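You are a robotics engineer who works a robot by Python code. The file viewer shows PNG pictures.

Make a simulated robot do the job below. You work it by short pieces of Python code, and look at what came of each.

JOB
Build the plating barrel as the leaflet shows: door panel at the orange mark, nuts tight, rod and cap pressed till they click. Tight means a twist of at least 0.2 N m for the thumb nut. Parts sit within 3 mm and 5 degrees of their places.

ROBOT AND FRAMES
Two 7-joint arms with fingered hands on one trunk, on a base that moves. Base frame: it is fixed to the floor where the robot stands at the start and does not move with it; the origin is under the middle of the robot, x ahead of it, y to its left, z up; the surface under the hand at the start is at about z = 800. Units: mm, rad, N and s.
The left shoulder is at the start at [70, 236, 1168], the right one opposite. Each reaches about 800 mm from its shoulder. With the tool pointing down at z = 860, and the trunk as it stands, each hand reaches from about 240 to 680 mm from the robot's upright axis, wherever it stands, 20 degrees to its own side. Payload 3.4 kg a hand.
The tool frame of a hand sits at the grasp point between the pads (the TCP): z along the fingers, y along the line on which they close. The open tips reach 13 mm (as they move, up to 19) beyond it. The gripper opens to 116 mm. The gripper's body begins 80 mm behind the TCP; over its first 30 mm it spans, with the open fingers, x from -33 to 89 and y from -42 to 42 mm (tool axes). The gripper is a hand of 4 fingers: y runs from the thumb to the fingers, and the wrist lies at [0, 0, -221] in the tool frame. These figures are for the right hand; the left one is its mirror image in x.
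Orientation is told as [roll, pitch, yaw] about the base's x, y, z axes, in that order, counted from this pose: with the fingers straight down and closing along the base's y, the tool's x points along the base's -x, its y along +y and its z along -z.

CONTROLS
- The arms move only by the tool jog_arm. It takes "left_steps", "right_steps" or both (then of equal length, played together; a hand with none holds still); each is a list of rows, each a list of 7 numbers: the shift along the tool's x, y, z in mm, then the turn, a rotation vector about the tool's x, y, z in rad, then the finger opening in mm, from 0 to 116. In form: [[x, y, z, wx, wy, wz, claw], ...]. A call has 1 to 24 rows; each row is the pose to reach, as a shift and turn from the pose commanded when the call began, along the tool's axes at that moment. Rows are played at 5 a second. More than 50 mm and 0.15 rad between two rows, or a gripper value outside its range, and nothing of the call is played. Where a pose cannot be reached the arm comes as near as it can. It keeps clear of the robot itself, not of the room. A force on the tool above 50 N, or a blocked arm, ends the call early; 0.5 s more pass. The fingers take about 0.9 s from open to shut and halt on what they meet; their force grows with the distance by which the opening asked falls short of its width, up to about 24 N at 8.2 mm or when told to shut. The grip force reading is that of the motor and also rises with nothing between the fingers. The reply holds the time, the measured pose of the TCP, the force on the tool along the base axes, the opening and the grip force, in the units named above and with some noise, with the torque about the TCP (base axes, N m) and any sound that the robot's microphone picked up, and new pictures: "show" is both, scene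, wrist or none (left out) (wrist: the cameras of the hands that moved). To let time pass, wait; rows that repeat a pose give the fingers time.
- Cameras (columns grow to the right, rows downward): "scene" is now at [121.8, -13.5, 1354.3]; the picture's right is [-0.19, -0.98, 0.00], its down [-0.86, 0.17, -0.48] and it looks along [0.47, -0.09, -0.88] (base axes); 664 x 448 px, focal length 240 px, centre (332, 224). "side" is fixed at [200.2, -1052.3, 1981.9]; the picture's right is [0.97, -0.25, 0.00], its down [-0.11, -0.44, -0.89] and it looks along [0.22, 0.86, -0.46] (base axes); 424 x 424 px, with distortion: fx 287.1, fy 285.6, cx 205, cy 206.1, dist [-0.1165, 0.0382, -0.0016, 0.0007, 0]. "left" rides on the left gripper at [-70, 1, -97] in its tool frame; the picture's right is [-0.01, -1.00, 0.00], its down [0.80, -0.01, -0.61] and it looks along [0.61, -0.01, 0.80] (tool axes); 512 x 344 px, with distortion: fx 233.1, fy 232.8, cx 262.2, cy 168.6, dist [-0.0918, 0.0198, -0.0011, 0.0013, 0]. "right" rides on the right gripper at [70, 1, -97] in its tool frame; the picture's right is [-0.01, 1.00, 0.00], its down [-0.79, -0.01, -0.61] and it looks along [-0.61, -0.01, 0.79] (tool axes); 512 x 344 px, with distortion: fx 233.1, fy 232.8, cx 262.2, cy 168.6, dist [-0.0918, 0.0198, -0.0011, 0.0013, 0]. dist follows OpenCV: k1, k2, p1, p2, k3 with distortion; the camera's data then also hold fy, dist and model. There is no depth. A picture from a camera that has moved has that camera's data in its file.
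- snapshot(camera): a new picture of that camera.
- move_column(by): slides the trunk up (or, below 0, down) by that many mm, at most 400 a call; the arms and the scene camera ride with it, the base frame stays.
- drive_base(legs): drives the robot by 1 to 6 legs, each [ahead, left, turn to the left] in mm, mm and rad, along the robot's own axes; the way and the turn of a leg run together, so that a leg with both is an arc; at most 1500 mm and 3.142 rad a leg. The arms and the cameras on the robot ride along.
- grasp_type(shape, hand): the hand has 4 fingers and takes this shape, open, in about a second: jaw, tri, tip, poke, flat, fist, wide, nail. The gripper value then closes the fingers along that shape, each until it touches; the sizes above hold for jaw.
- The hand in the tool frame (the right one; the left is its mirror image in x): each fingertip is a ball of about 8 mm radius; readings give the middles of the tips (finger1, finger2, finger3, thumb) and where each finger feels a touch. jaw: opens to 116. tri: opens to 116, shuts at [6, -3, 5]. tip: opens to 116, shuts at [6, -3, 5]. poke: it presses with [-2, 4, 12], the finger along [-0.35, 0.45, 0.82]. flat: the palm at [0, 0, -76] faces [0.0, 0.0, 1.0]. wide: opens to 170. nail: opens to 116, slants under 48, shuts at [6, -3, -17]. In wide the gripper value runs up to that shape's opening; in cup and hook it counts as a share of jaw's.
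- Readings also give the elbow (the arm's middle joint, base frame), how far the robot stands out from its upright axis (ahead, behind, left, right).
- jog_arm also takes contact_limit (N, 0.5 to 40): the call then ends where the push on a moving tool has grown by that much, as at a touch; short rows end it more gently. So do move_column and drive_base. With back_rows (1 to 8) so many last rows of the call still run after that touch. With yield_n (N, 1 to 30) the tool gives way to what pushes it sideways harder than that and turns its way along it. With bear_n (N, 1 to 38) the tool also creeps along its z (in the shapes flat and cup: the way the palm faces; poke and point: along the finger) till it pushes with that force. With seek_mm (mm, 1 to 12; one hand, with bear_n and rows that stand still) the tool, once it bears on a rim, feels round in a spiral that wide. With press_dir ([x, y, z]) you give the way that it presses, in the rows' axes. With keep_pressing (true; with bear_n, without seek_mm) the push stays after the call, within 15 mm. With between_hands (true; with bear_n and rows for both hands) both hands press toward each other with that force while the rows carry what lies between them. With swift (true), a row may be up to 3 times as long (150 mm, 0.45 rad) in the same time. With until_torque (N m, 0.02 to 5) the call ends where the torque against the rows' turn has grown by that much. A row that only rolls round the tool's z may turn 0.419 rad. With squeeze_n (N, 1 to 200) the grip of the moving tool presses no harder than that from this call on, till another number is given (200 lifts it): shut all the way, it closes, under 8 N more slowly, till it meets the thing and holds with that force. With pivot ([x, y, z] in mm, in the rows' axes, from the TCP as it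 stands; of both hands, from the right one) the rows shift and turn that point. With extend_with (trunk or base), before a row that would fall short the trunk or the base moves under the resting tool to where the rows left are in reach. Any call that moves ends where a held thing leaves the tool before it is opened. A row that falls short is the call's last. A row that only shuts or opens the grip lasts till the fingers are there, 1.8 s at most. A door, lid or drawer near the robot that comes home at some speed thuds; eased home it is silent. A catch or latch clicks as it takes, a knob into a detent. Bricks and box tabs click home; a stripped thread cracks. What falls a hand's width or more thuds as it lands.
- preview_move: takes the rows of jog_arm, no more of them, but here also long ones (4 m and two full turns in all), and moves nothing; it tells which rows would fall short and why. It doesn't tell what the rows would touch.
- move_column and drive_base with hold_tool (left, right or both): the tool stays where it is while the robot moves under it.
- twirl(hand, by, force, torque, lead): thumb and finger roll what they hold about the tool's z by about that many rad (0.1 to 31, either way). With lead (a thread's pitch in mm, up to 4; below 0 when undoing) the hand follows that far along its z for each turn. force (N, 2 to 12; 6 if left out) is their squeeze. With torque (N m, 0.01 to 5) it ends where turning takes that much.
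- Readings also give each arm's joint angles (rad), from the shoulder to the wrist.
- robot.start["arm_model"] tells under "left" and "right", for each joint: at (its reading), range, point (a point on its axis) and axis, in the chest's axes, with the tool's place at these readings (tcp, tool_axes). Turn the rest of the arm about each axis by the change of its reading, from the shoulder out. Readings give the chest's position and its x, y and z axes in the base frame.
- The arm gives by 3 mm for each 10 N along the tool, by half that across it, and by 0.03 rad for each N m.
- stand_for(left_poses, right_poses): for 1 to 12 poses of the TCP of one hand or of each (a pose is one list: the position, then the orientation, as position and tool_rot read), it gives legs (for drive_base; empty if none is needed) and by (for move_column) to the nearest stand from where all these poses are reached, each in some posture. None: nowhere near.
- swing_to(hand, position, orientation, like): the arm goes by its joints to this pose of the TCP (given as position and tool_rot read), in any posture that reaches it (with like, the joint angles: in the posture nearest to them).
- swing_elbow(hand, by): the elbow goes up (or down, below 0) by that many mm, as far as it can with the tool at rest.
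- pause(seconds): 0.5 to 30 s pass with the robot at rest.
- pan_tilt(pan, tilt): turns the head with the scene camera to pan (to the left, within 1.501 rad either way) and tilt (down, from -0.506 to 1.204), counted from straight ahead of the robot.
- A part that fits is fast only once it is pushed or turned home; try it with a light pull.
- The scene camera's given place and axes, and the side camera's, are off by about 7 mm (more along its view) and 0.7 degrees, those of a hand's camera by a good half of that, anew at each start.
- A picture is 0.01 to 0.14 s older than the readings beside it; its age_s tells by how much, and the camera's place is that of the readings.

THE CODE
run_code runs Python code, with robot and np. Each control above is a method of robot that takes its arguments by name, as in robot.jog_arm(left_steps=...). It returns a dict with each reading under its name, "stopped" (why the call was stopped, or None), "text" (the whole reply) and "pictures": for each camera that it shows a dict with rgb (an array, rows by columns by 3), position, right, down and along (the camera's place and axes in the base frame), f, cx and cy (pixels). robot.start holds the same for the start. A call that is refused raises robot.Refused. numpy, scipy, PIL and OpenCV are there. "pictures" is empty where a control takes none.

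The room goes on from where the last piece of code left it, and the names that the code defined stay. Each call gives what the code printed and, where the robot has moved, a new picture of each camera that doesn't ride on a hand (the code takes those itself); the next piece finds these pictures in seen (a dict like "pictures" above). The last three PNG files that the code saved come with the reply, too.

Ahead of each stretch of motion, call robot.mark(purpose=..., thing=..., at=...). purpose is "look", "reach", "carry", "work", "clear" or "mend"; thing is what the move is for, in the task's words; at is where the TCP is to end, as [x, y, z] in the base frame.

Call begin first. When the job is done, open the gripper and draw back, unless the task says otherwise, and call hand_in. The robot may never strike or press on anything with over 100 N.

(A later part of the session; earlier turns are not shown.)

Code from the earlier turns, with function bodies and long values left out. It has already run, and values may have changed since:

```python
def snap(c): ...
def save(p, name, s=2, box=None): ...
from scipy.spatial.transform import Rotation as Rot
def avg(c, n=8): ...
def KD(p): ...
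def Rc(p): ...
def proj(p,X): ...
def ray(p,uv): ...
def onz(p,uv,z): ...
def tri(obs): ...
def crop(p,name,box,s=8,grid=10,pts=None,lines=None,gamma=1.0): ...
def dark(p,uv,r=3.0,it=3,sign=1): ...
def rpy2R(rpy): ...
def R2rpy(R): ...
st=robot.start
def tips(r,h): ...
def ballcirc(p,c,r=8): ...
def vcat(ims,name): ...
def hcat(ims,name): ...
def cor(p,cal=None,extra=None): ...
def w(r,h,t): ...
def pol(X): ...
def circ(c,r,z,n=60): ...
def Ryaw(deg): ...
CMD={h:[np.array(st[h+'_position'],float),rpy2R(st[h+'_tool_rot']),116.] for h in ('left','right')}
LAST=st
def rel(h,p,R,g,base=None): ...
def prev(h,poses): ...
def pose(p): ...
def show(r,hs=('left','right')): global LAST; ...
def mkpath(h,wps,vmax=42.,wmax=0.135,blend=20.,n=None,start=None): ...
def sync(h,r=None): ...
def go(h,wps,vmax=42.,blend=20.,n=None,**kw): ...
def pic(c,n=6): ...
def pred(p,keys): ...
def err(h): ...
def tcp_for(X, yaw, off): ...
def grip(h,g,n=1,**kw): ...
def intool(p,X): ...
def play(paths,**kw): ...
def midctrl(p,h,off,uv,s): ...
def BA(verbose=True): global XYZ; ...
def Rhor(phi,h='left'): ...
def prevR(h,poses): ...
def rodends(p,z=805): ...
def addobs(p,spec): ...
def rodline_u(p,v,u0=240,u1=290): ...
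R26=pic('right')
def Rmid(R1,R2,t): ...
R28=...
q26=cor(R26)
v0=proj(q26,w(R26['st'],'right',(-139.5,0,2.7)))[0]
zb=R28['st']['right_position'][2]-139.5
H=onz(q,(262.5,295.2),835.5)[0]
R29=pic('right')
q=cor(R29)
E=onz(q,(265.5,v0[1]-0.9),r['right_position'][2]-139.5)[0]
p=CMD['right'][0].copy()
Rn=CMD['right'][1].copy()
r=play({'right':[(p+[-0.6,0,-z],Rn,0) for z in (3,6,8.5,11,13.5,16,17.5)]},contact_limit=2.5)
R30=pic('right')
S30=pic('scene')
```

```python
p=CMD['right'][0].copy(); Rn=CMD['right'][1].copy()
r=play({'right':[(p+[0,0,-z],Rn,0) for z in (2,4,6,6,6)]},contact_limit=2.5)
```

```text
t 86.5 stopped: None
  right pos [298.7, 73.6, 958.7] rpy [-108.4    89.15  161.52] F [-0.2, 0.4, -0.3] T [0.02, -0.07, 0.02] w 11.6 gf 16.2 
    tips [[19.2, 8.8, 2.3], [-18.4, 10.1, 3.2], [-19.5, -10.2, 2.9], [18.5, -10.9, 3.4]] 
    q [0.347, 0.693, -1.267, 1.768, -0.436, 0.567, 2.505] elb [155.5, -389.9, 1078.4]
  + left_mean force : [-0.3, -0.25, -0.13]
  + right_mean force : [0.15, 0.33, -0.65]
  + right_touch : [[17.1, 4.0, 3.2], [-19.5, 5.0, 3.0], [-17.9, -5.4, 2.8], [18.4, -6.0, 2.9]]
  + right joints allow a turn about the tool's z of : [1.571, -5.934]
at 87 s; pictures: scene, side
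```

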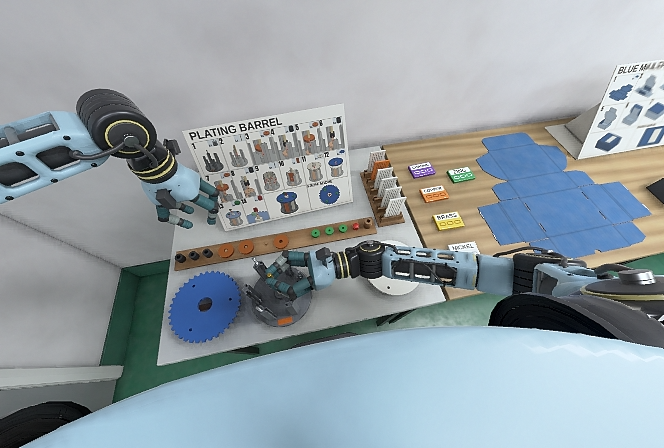

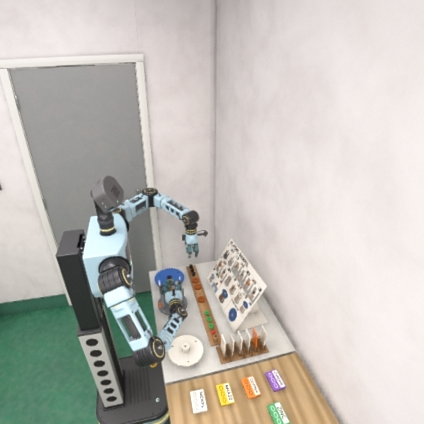

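```python
robot.mark(purpose='clear',thing='rod',at=[440,-270,1130])
p=CMD['right'][0].copy(); Rn=CMD['right'][1].copy()
r=play({'right':[(p,Rn,8),(p,Rn,14),(p+[0,0,1],Rn,20),(p+[0,0,6],Rn,24),(p+[0,-2,20],Rn,26),(p+[0,-10,40],Rn,26),(p+[0,-28,58],Rn,26)]})
R31=pic('right'); S31=pic('scene')
save(R31,'a.png',2.5); crop(S31,'b.png',(230,230,370,340),8)
Rm=Ryaw(55)
wp=[((330,-40,1060),Rmid(Rn,Rm,.25),26),((390,-170,1110),Rmid(Rn,Rm,.75),26),((430,-250,1125),Rm,26),((450,-280,1130),Ryaw(90),26)]
path=mkpath('right',wp,vmax=40,wmax=0.145,blend=25); print(len(path))
print(prevR('right',[(a,b) for a,b,c in wp]))
```

```text
t 88.5 stopped: None
  right pos [297.0, 44.7, 1016.9] rpy [-95.97  89.09 173.89] F [0.8, 0.6, 0.1] T [0.0, 0.0, 0.0] w 26.5 gf 0.2 
    tips [[19.4, 20.3, 5.5], [-19.2, 20.5, 5.7], [-19.1, -20.2, 4.3], [19.1, -21.1, 3.8]] 
    q [0.421, 0.878, -1.265, 2.009, -0.41, 0.497, 2.609] elb [157.5, -431.1, 1116.1]
  + right joints allow a turn about the tool's z of : [1.571, -6.109]
25
right hand would fall short: row 4 (row 4: joint 3, 7 at its end (1 is at the shoulder); short by 18.0 mm and 2.932 rad; another posture of the arm reaches the last pose; with extend_with the robot looks for a place from which the rows are in reach)
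right fingertips at the last pose, as now bent (base frame): [[428.0, -298.0, 1126.0], [428.0, -260.0, 1126.0], [469.0, -260.0, 1127.0], [470.0, -298.0, 1127.0]]
at 89 s; pictures: scene, side, a.png, b.png
```

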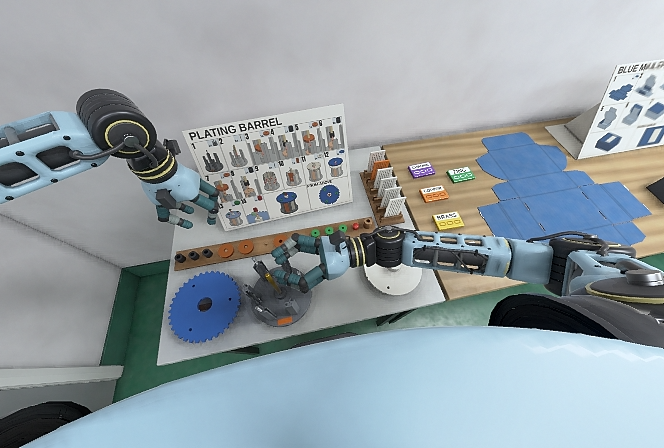

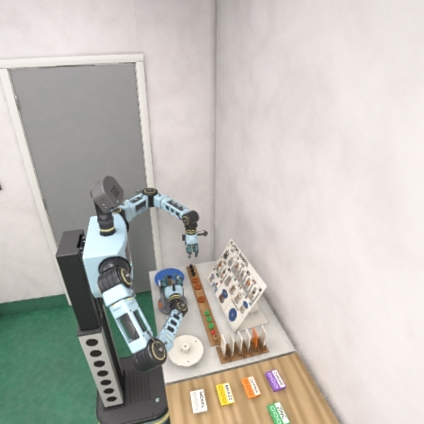

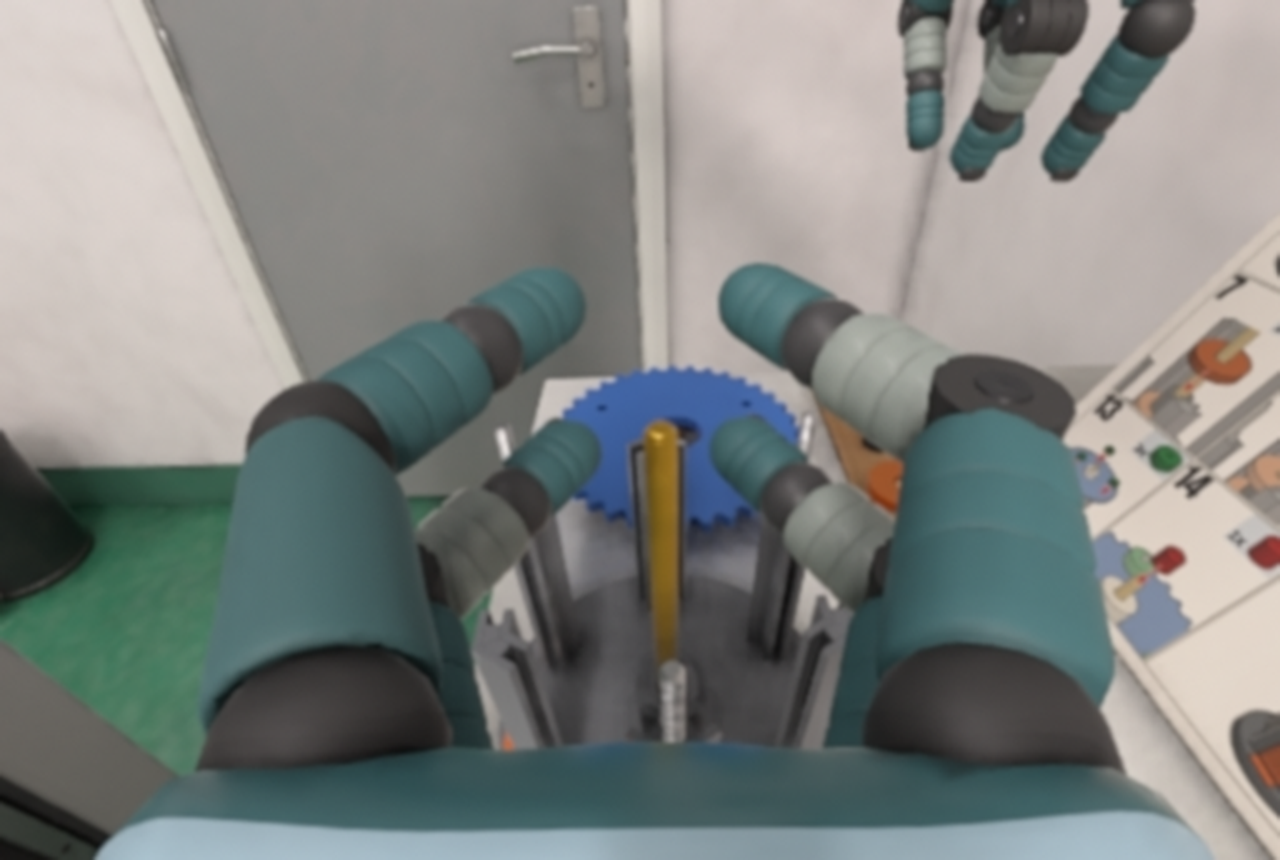

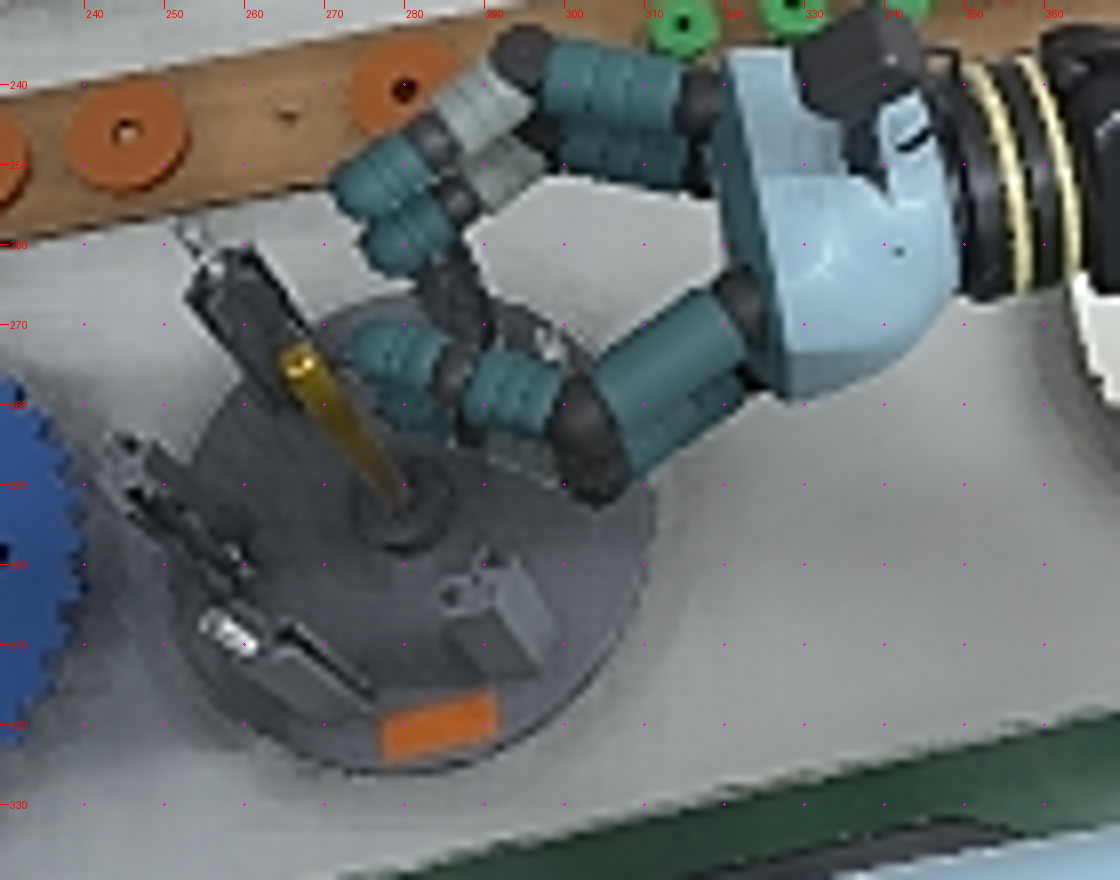

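```python
AM=st['arm_model']
def fk(h,qj,r=None):
    m=AM[h]; r=r or LAST
    R=np.eye(3); t=np.zeros(3); pts=[]
    for i in range(7):
        a=np.array(m['axis'][i],float); a/=np.linalg.norm(a); pt=np.array(m['point'][i],float)
        pts.append(R@pt+t)
        Ri=Rot.from_rotvec(a*(qj[i]-m['at'][i])).as_matrix()
        t=R@(pt-Ri@pt)+t; R=R@Ri
    tcp=R@np.array(m['tcp'])+t; Rt=R@np.array(m['tool_axes']).T
    C=np.array(r['chest axes']).T; c=np.array(r['chest position'])
    return C@tcp+c,C@Rt,np.array(pts)@C.T+c
q0=np.array(LAST['right_joint angles']); print(fk('right',q0)[:2],LAST['right_position'])
q1=np.array([1.63,1.07,-1.46,1.79,-1.51,1.72,0.72])
for t in np.linspace(0,1,9):
    p,R,pts=fk('right',q0+(q1-q0)*t); print(round(t,2),p,'z',R[:,2],'cam',p+R@[80,0,-100],'elb',pts[3])
q=cor(R31); qs=cor(S31)
print(tri([(q,(264.3,173.5)),(qs,(266.7,274.8))]))
```

```text
(array([ 295.65,   46.35, 1017.51]), array([[ 0.01,  1.  ,  0.  ],
       [-0.  , -0.  ,  1.  ],
       [ 1.  , -0.01,  0.  ]])) [297.0, 44.7, 1016.9]
0.0 [ 295.65   46.35 1017.51] z [0. 1. 0.] cam [ 296.43  -53.67 1097.49] elb [ 156.88 -428.91 1114.45]
0.12 [ 300.77   32.12 1028.84] z [-0.15  0.99 -0.06] cam [ 279.87  -67.38 1106.7 ] elb [ 179.2  -433.42 1133.15]
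0.25 [ 308.52   10.34 1031.5 ] z [-0.27  0.94 -0.19] cam [ 273.21  -92.   1099.9 ] elb [ 197.89 -437.84 1154.59]
0.38 [ 323.05  -20.03 1029.45] z [-0.35  0.86 -0.36] cam [ 283.51 -127.3  1087.16] elb [ 212.63 -442.15 1178.09]
0.5 [ 346.14  -59.35 1028.25] z [-0.36  0.75 -0.56] cam [ 311.63 -171.27 1080.06] elb [ 223.24 -446.36 1202.96]
0.62 [ 376.75 -107.17 1033.79] z [-0.32  0.59 -0.74] cam [ 352.73 -220.62 1088.13] elb [ 229.63 -450.46 1228.47]
0.75 [ 411.22 -162.14 1050.97] z [-0.22  0.41 -0.88] cam [ 398.44 -271.47 1116.43] elb [ 231.86 -454.46 1253.93]
0.88 [ 444.02 -222.15 1082.61] z [-0.11  0.21 -0.97] cam [ 439.62 -320.25 1164.81] elb [ 230.1  -458.34 1278.67]
1.0 [ 468.86 -284.4  1128.8 ] z [ 0.01 -0.   -1.  ] cam [ 468.82 -364.39 1228.81] elb [ 224.63 -462.11 1302.07]
(array([300.84,  81.52, 978.27]), [array([-0.07,  0.04]), array([-0.01, -0.02])])
at 89 s; pictures: none, as the robot has not moved
```

```python
r=robot.swing_to(hand='right',position=[472.6,-284,1130],orientation=list(R2rpy(Ryaw(90))),like=list(q1)); show(r,['right'])
CMD['right'][0]=np.array([472.6,-284,1130.]); CMD['right'][1]=Ryaw(90); print(err('right'))
robot.mark(purpose='reach',thing='rod',at=[281,81,971])
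e=err('left')
r=go('left',[(np.array((300,100,1035))-e,0,26),(np.array((281,81.3,1003))-e,0,22)],vmax=38,blend=20)
L32=pic('left'); S32=pic('scene'); save(L32,'a.png',2.5)
crop(L32,'b.png',(190,10,340,160),8,pts=list(pred(L32,XYZ).values()))
```

```text
t 90.8 stopped: None
  right pos [472.7, -284.5, 1130.0] rpy [ 0.06 -0.46 89.84] F [0.7, 0.0, 0.2] T [0.01, 0.02, -0.02] w 26.8 gf 0.1 
    tips [[19.4, 20.3, 5.5], [-19.2, 20.5, 5.7], [-19.1, -20.2, 4.3], [19.1, -21.1, 3.8]] 
    q [1.646, 1.072, -1.478, 1.787, -1.497, 1.712, 0.724] elb [225.5, -462.5, 1306.7]
[ 0.1 -0.5  0. ]
t 93.8 stopped: None
  left pos [283.0, 83.2, 1004.8] rpy [-0.23  0.06  0.29] F [-0.3, 0.2, 0.9] T [-0.03, 0.01, -0.01] w 20.6 gf 0.0 
    tips [[-18.8, 18.8, 4.1], [19.1, 18.7, 4.3], [18.5, -18.1, 4.4], [-17.8, -19.4, 4.5]] 
    q [1.501, 0.681, -1.766, 2.391, -1.785, 1.445, 0.164] elb [297.4, 386.8, 1269.1]
  + left joints allow a turn about the tool's z of : [3.142, -2.967]
  cmd [ 282.1   83.2 1003.7] [0. 0. 0.] err [0.9 0.  1.1] [-0.23  0.06  0.29]
at 94 s; pictures: scene, side, a.png, b.png
```

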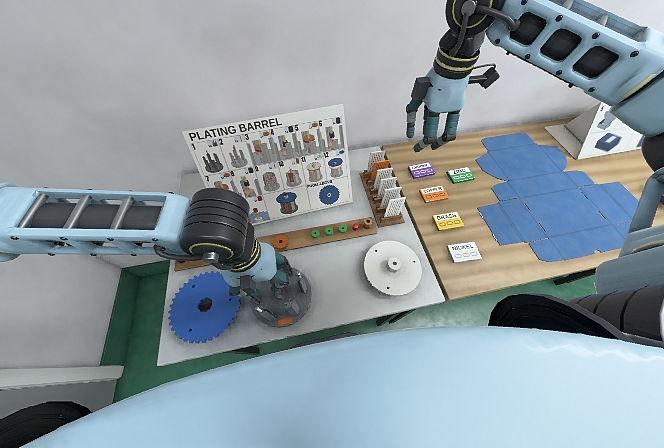

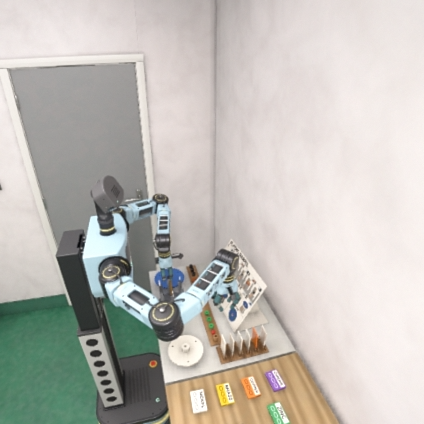

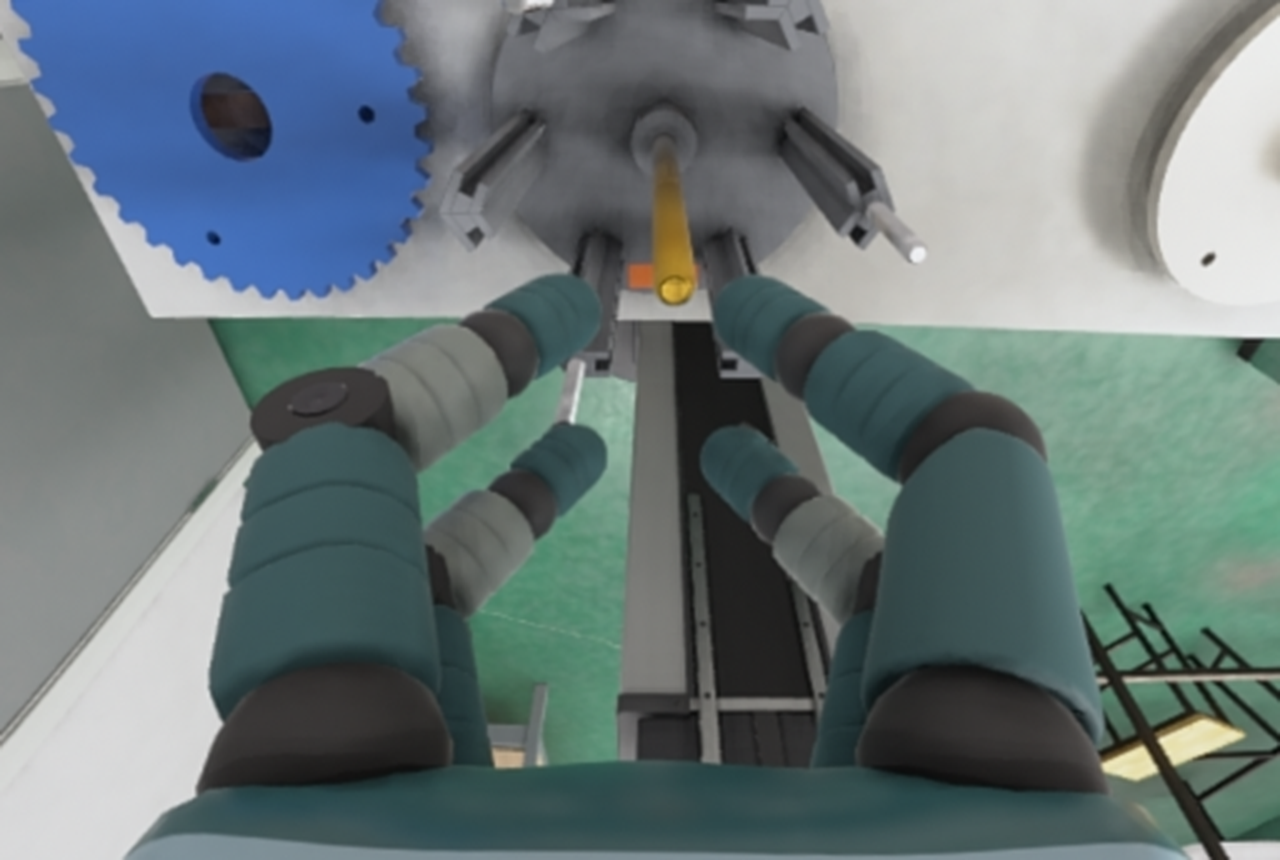

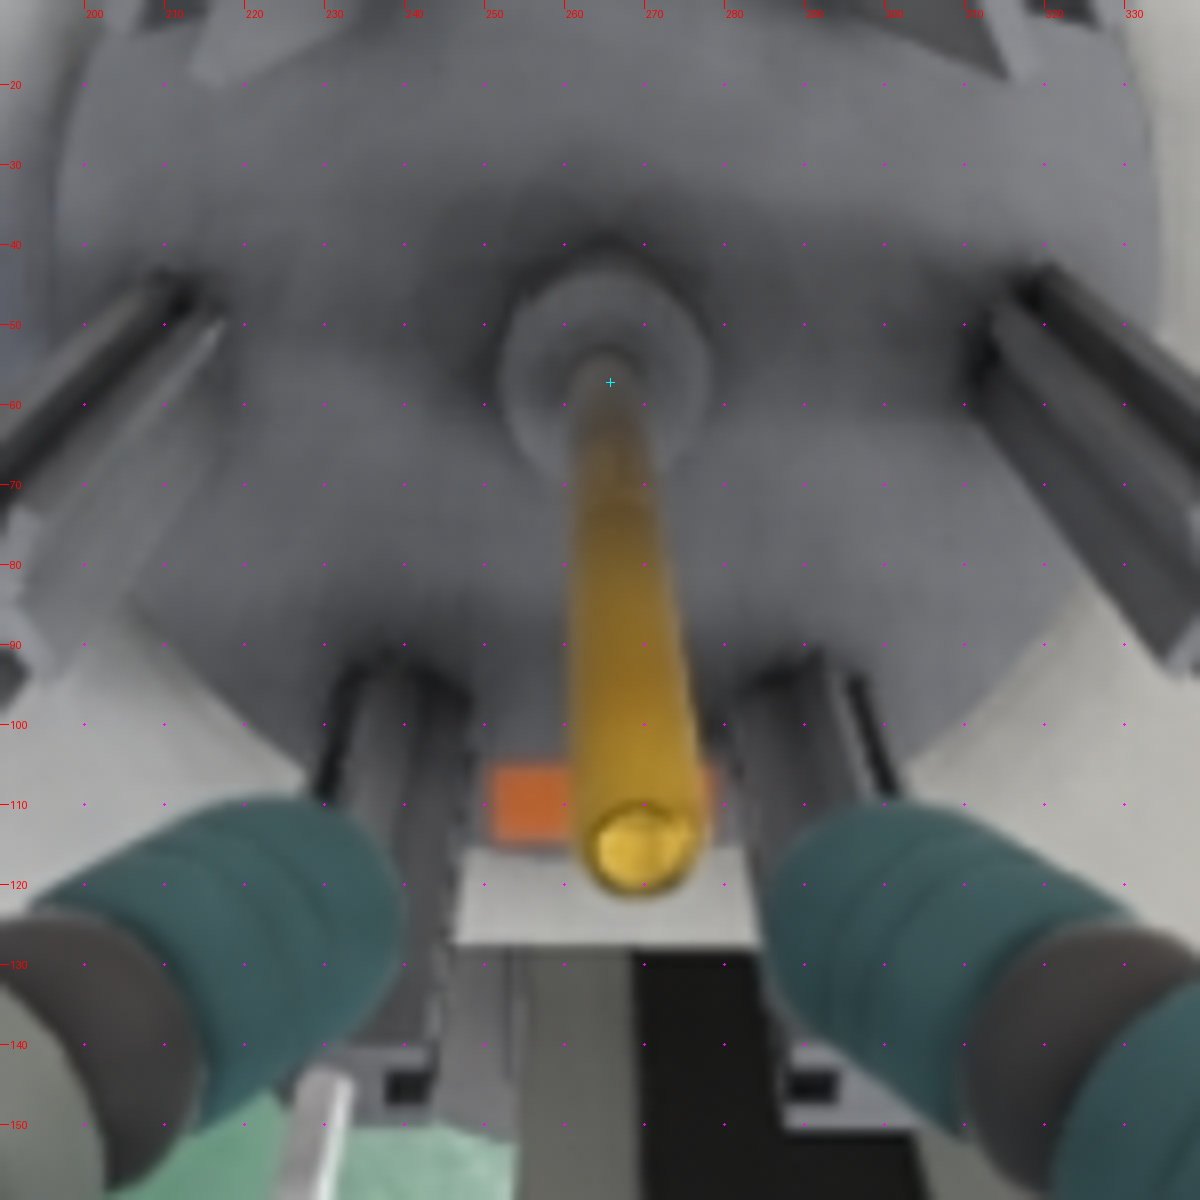

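```python
q=cor(L32)
top=onz(q,(269.3,115.6),978)[0]; hubL=onz(q,(265.3,56.3),835.5)[0]; print(top,hubL,intool(L32,top))
print(tri([(q,(269.3,115.6)),(cor(R31),(264.3,173.5)),(cor(S31),(266.7,274.8))]))
d=top-w(LAST,'left',(-18.8,0,0)); d[2]=970-LAST['left_position'][2]; print(d)
p=CMD['left'][0].copy()
r=go('left',[(p+d*[1,1,.45],None,22),(p+d,None,20)],vmax=15,blend=6)
L33=pic('left'); q=cor(L33)
crop(L33,'b.png',(200,40,330,170),8,lines=[ballcirc(q,c) for c in tips(r,'left')])
```

```text
[296.39  79.89 978.  ] [300.35  81.03 835.5 ] [-13.4   -3.27  26.8 ]
(array([299.55,  80.12, 980.92]), [array([-0.08, -3.07]), array([-1.91, -1.58]), array([0.42, 0.04])])
[ -5.41  -3.4  -34.8 ]
t 95.0 stopped: None
  left pos [275.8, 80.8, 969.2] rpy [-0.11  0.06  0.29] F [-0.7, 1.3, -0.4] T [0.03, -0.03, 0.0] w 18.9 gf 0.1 
    tips [[-19.2, 17.8, 4.9], [19.0, 18.3, 5.4], [18.5, -18.1, 4.4], [-18.8, -18.6, 4.6]] 
    q [1.431, 0.646, -1.841, 2.361, -1.908, 1.405, 0.192] elb [300.7, 379.9, 1247.7]
  + left joints allow a turn about the tool's z of : [3.316, -2.967]
  cmd [276.69  79.8  968.9 ] [0. 0. 0.] err [-0.89  1.    0.3 ] [-0.11  0.06  0.29]
at 95 s; pictures: scene, side, b.png
```

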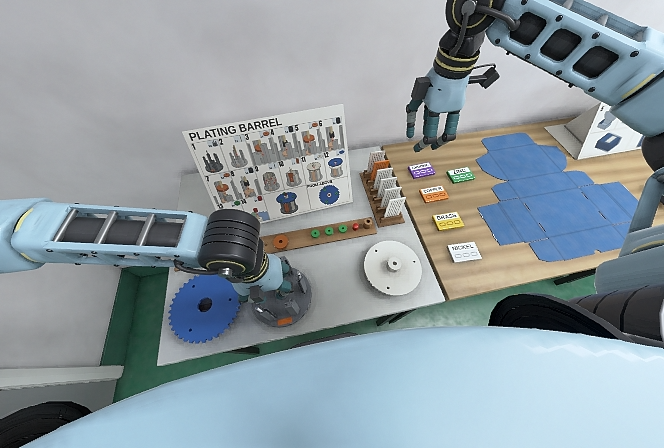

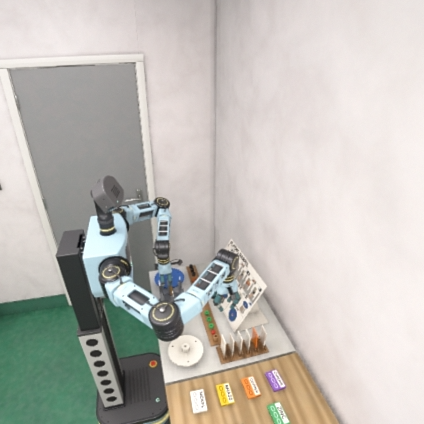

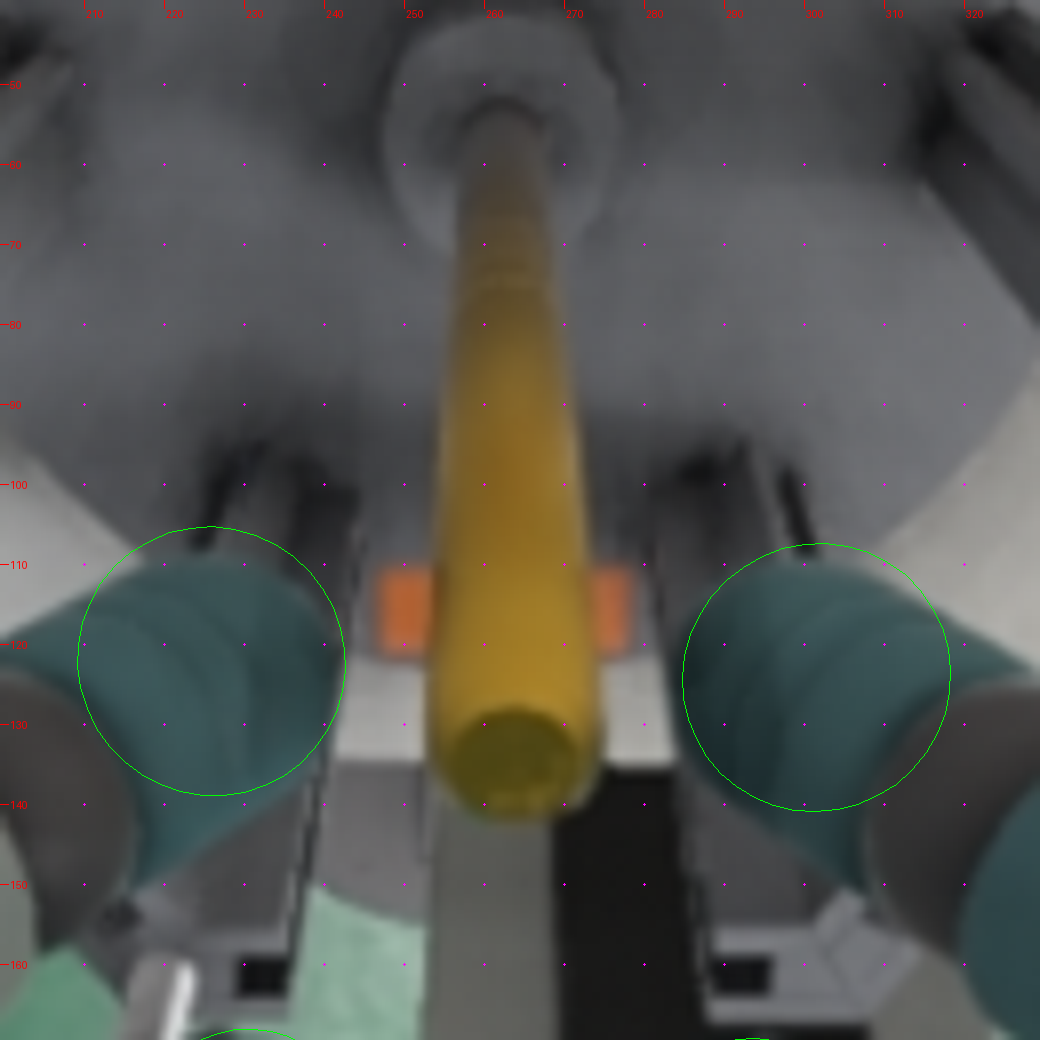

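```python
S33=pic('scene'); R33=pic('right')
q=cor(L33)
for z in (975,978,981,984): 
    a=onz(cor(L32),(269.3,115.6),z)[0]; b=onz(q,(263.7,135.3),z)[0]; print(z,a,b,intool(L33,b),'dia',np.linalg.norm(onz(q,(252.7,128),z-4)-onz(q,(275,128),z-4)))
print(onz(q,(262.2,56.5),835.5))
print(tri([(cor(L32),(269.3,115.6)),(q,(263.7,135.3))]))
crop(S32,'a.png',(240,250,320,330),10); save(R33,'b.png',2.5)
```

```text
975 [295.03  79.78 975.  ] [294.1   80.52 975.  ] [-18.29  -0.38  -5.82] dia 10.181988578737858
978 [296.39  79.89 978.  ] [295.77  80.56 978.  ] [-19.96  -0.35  -8.82] dia 9.862611462208335
981 [297.75  80.01 981.  ] [297.45  80.61 981.  ] [-21.64  -0.33 -11.82] dia 9.543234345678814
984 [299.11  80.13 984.  ] [299.13  80.65 984.  ] [-23.31  -0.3  -14.82] dia 9.22385722914929
[[299.51  81.74 835.5 ]]
(array([299.74,  80.42, 985.23]), [array([-0.45, -0.13]), array([0.61, 0.18])])
at 95 s; pictures: a.png, b.png
```

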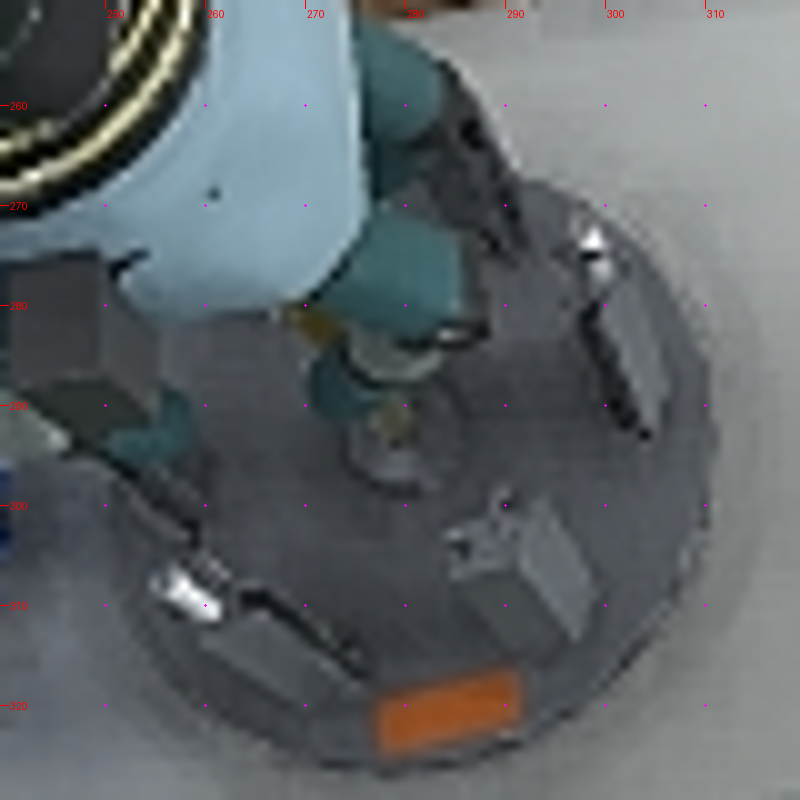

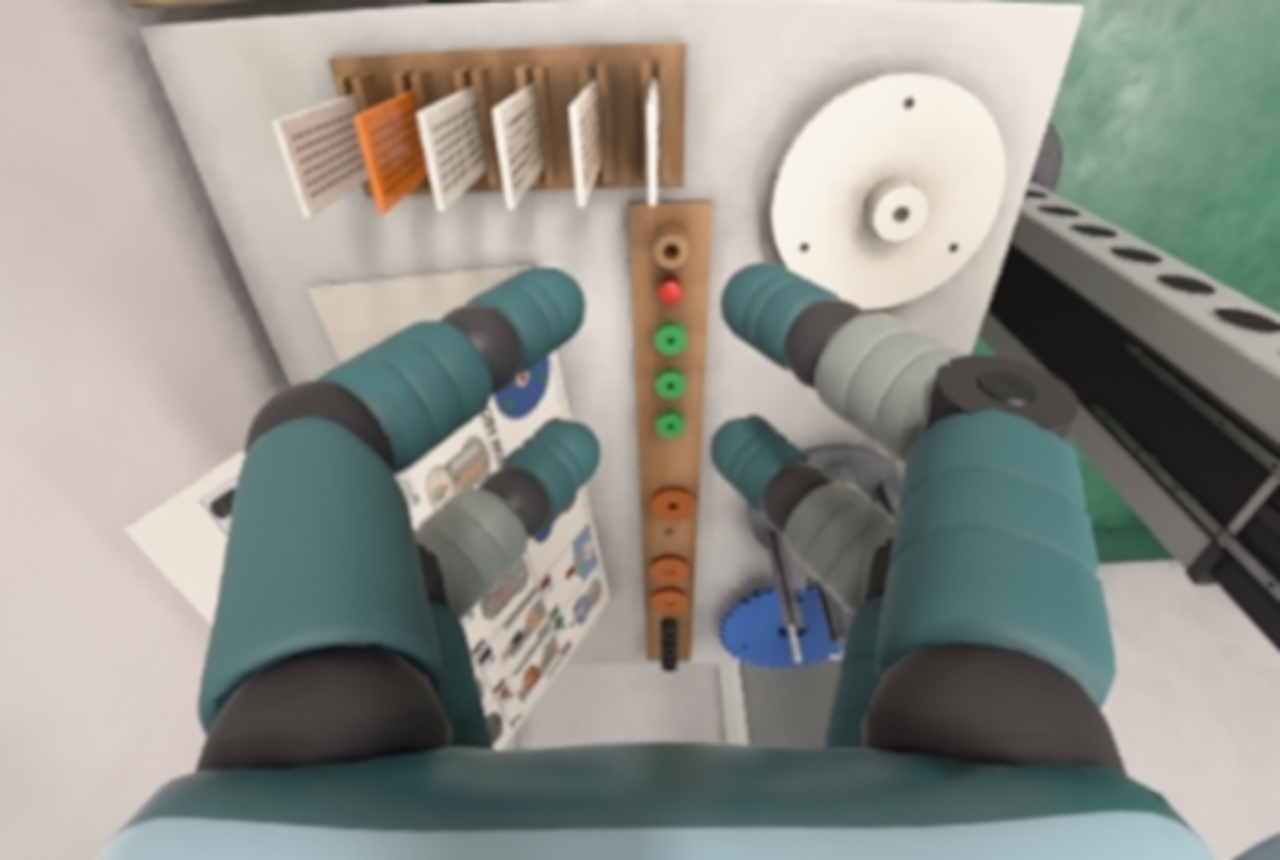

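```python
p=CMD['left'][0].copy(); Rn=CMD['left'][1].copy(); T=p+[4.2,-0.2,0]
r=play({'left':[(p+[2.5,0,0],Rn,18),(T,Rn,15),(T,Rn,12),(T,Rn,6),(T,Rn,0),(T,Rn,0),(T,Rn,0)]},squeeze_n=20)
L34=pic('left'); q=cor(L34)
crop(L34,'b.png',(200,40,330,170),8)
```

```text
t 97.1 stopped: None
  left pos [279.8, 78.8, 969.7] rpy [-0.11  0.06  0.29] F [-0.9, 1.3, -0.9] T [-0.01, 0.01, 0.01] w 9.5 gf 20.5 
    tips [[-18.6, 10.0, 2.9], [19.6, 5.7, 0.4], [19.9, -5.3, 0.7], [-18.4, -10.2, 3.2]] 
    q [1.431, 0.648, -1.838, 2.347, -1.901, 1.401, 0.176] elb [300.7, 379.9, 1247.7]
  + left_mean force : [0.16, -0.1, 0.16]
  + left_touch : [[-18.5, 5.1, 3.2], None, None, [-18.7, -4.5, 2.9]]
  + right_mean force : [-0.29, 0.09, 0.04]
  + left joints allow a turn about the tool's z of : [3.142, -2.967]
at 97 s; pictures: scene, side, b.png
```

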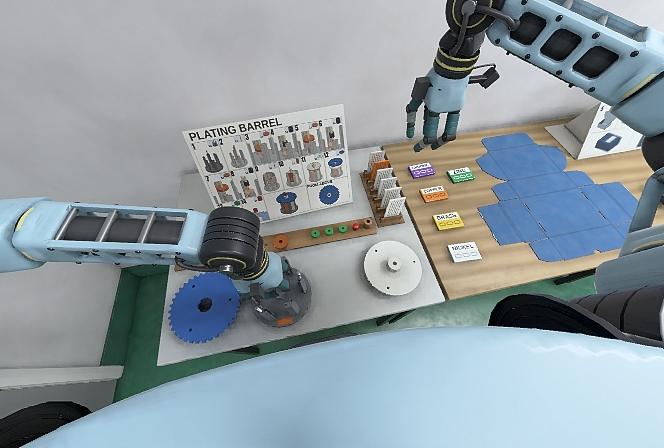

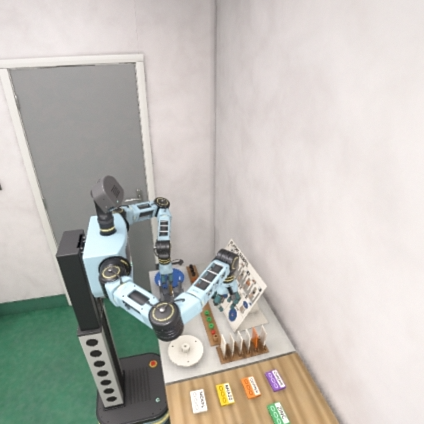

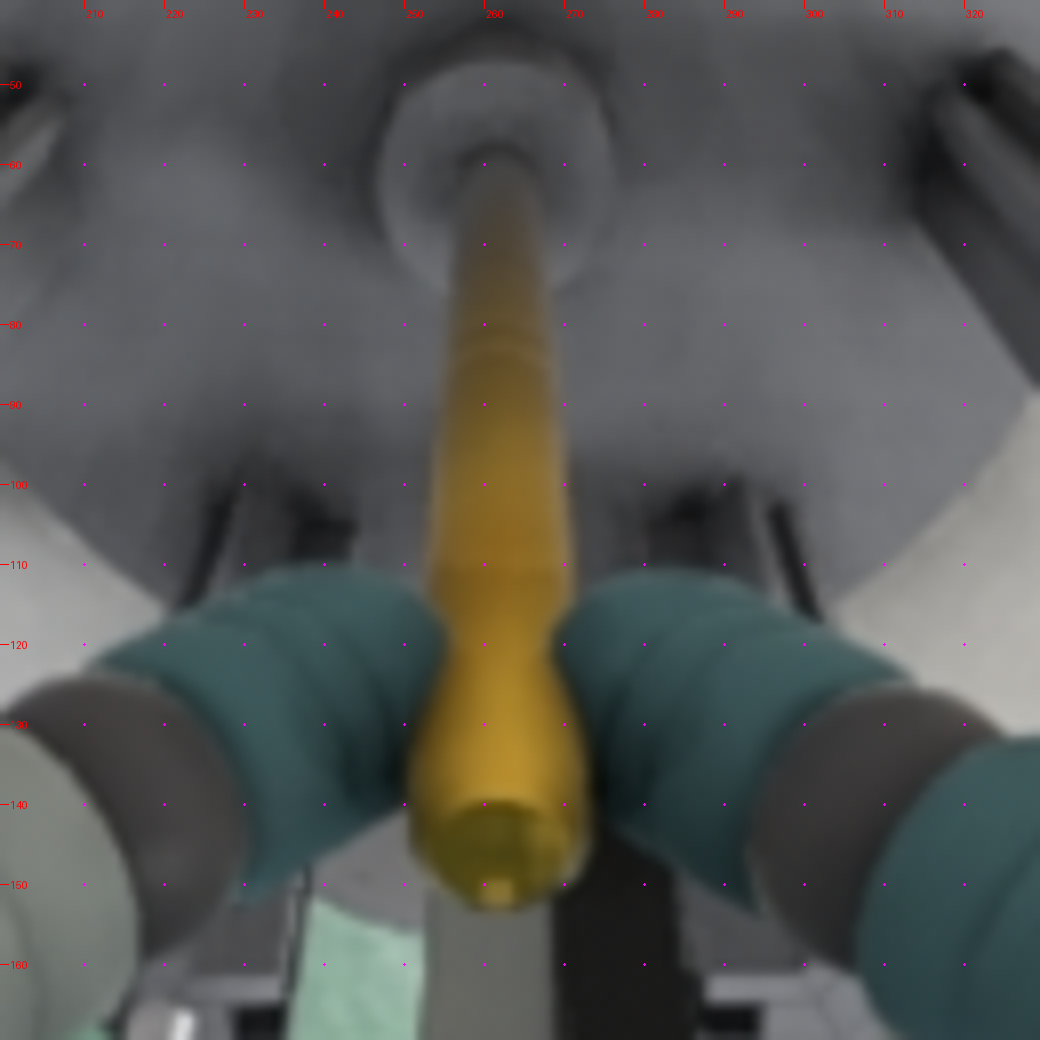

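```python
robot.mark(purpose='work',thing='rod',at=[280,80,963])
p=CMD['left'][0].copy(); Rn=CMD['left'][1].copy()
r=play({'left':[(p+[0,0,-z],Rn,0) for z in (1,2.5,4,5.5,7,8.5,10,11,11)]},contact_limit=16)
L35=pic('left'); crop(L35,'b.png',(200,40,330,170),8)
```

```text
t 99.3 stopped: stopped in row 8 (left hand): the force on the tool changed by as much as was asked; the commanded pose now lies on the row's line, as far along as the tool got
  left pos [280.9, 80.0, 967.7] rpy [ 0.   -0.23  0.11] F [-1.0, 0.5, 3.8] T [0.01, -0.09, -0.01] w 10.8 gf 19.7 
    tips [[-18.6, 10.0, 2.9], [19.6, 5.7, 0.4], [19.9, -5.3, 0.7], [-18.4, -9.4, 3.2]] 
    q [1.426, 0.648, -1.843, 2.346, -1.916, 1.398, 0.178] elb [301.5, 378.6, 1250.4]
  + left_touch : [[-18.9, 6.1, 3.1], None, None, [-18.9, -3.3, 2.6]]
  + left joints allow a turn about the tool's z of : [3.316, -2.967]
  + heard : snap
  + stopped in row 8 (left hand) : the force on the tool changed by as much as was asked; the commanded pose now lies on the row's line, as far along as the tool got
at 99 s; pictures: scene, side, b.png
```

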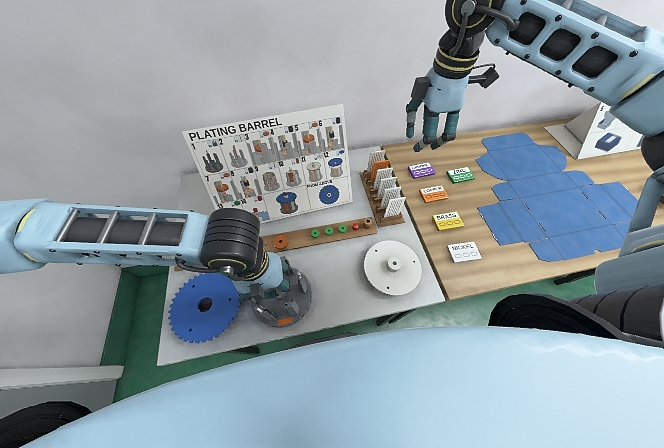

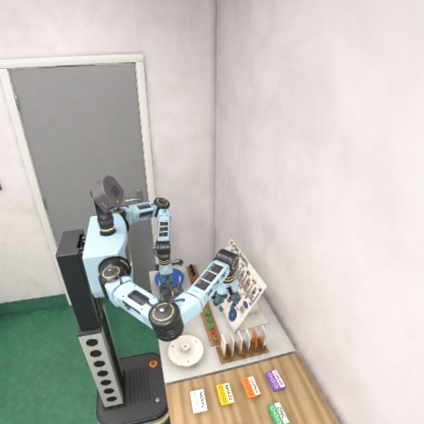

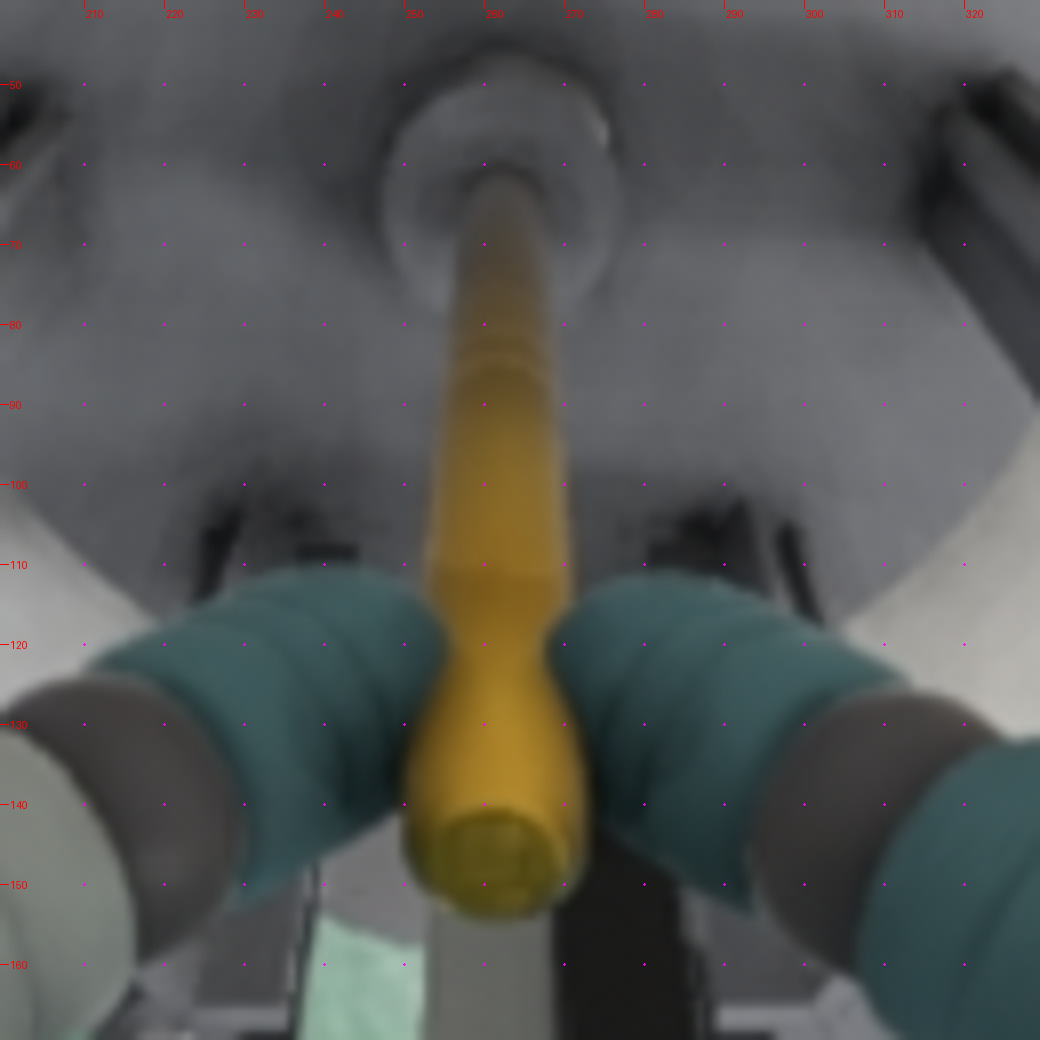

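```python
p=CMD['left'][0].copy(); Rn=CMD['left'][1].copy()
r=play({'left':[(p+[0,0,z],Rn,0) for z in (0.8,1.6,2.4,3.0,3.0,3.0,3.0)]})
L36=pic('left'); crop(L36,'b.png',(200,40,330,170),8)
```

```text
t 100.8 stopped: None
  left pos [279.9, 80.4, 967.0] rpy [-0.23  0.17  0.23] F [-0.9, 1.1, 0.3] T [0.02, 0.04, 0.03] w 9.0 gf 20.3 
    tips [[-18.6, 10.0, 2.9], [19.6, 5.7, 0.4], [19.9, -5.3, 0.7], [-17.4, -9.4, 3.4]] 
    q [1.426, 0.649, -1.838, 2.346, -1.906, 1.4, 0.175] elb [301.2, 379.6, 1248.5]
  + left_mean force : [-0.66, 1.11, -0.33]
  + left_touch : [[-19.0, 4.3, 2.2], None, None, [-19.4, -4.6, 2.4]]
  + right_mean force : [0.45, 0.1, 0.05]
  + left joints allow a turn about the tool's z of : [3.142, -2.967]
at 101 s; pictures: scene, side, b.png
```

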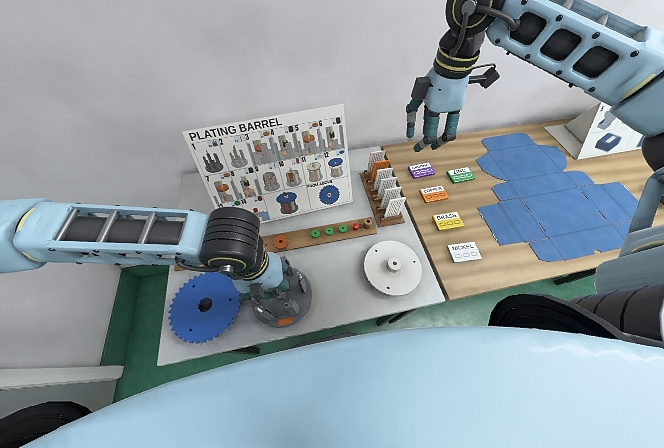

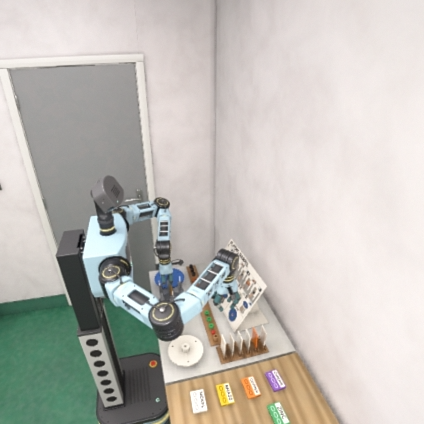

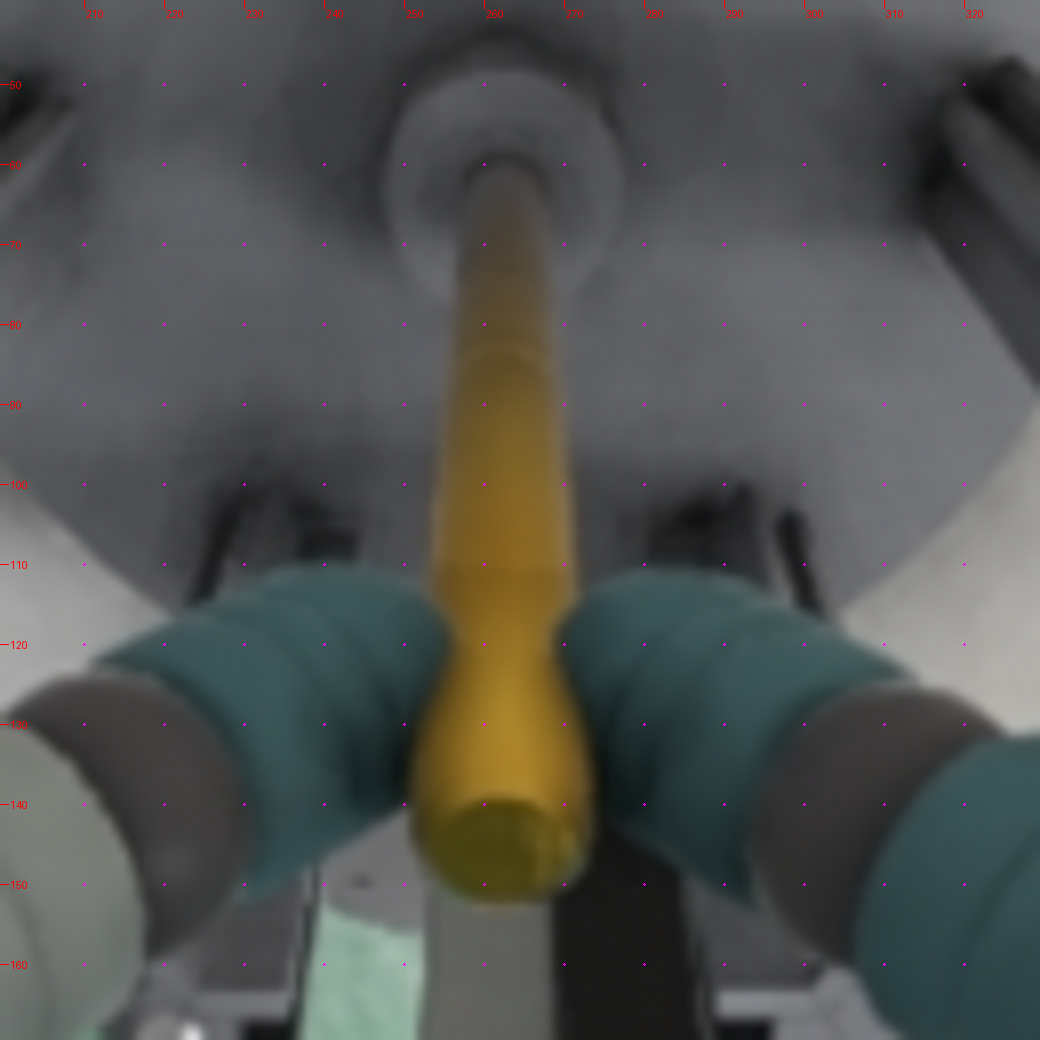

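```python
p=CMD['left'][0].copy(); Rn=CMD['left'][1].copy()
r=play({'left':[(p+[0,0,z],Rn,0) for z in (0.8,1.6,2.4,3.0,3.0,3.0,3.0)]})
L37=pic('left'); crop(L37,'b.png',(200,40,330,170),8)
```

```text
t 102.3 stopped: None
  left pos [280.9, 80.1, 969.4] rpy [-0.11  0.29  0.29] F [-0.1, 1.2, -3.6] T [-0.02, 0.15, 0.01] w 8.5 gf 19.7 
    tips [[-19.2, 10.1, 4.4], [19.6, 5.7, 0.4], [19.9, -5.3, 0.7], [-18.3, -9.9, 3.7]] 
    q [1.429, 0.649, -1.834, 2.346, -1.897, 1.401, 0.173] elb [301.2, 379.6, 1248.5]
  + left_mean force : [0.03, -0.24, -4.24]
  + left_touch : [[-19.0, 4.7, 4.2], None, None, [-19.3, -5.1, 4.5]]
  + right_mean force : [-0.45, -0.1, 0.12]
  + left joints allow a turn about the tool's z of : [3.142, -2.967]
at 102 s; pictures: scene, side, b.png
```

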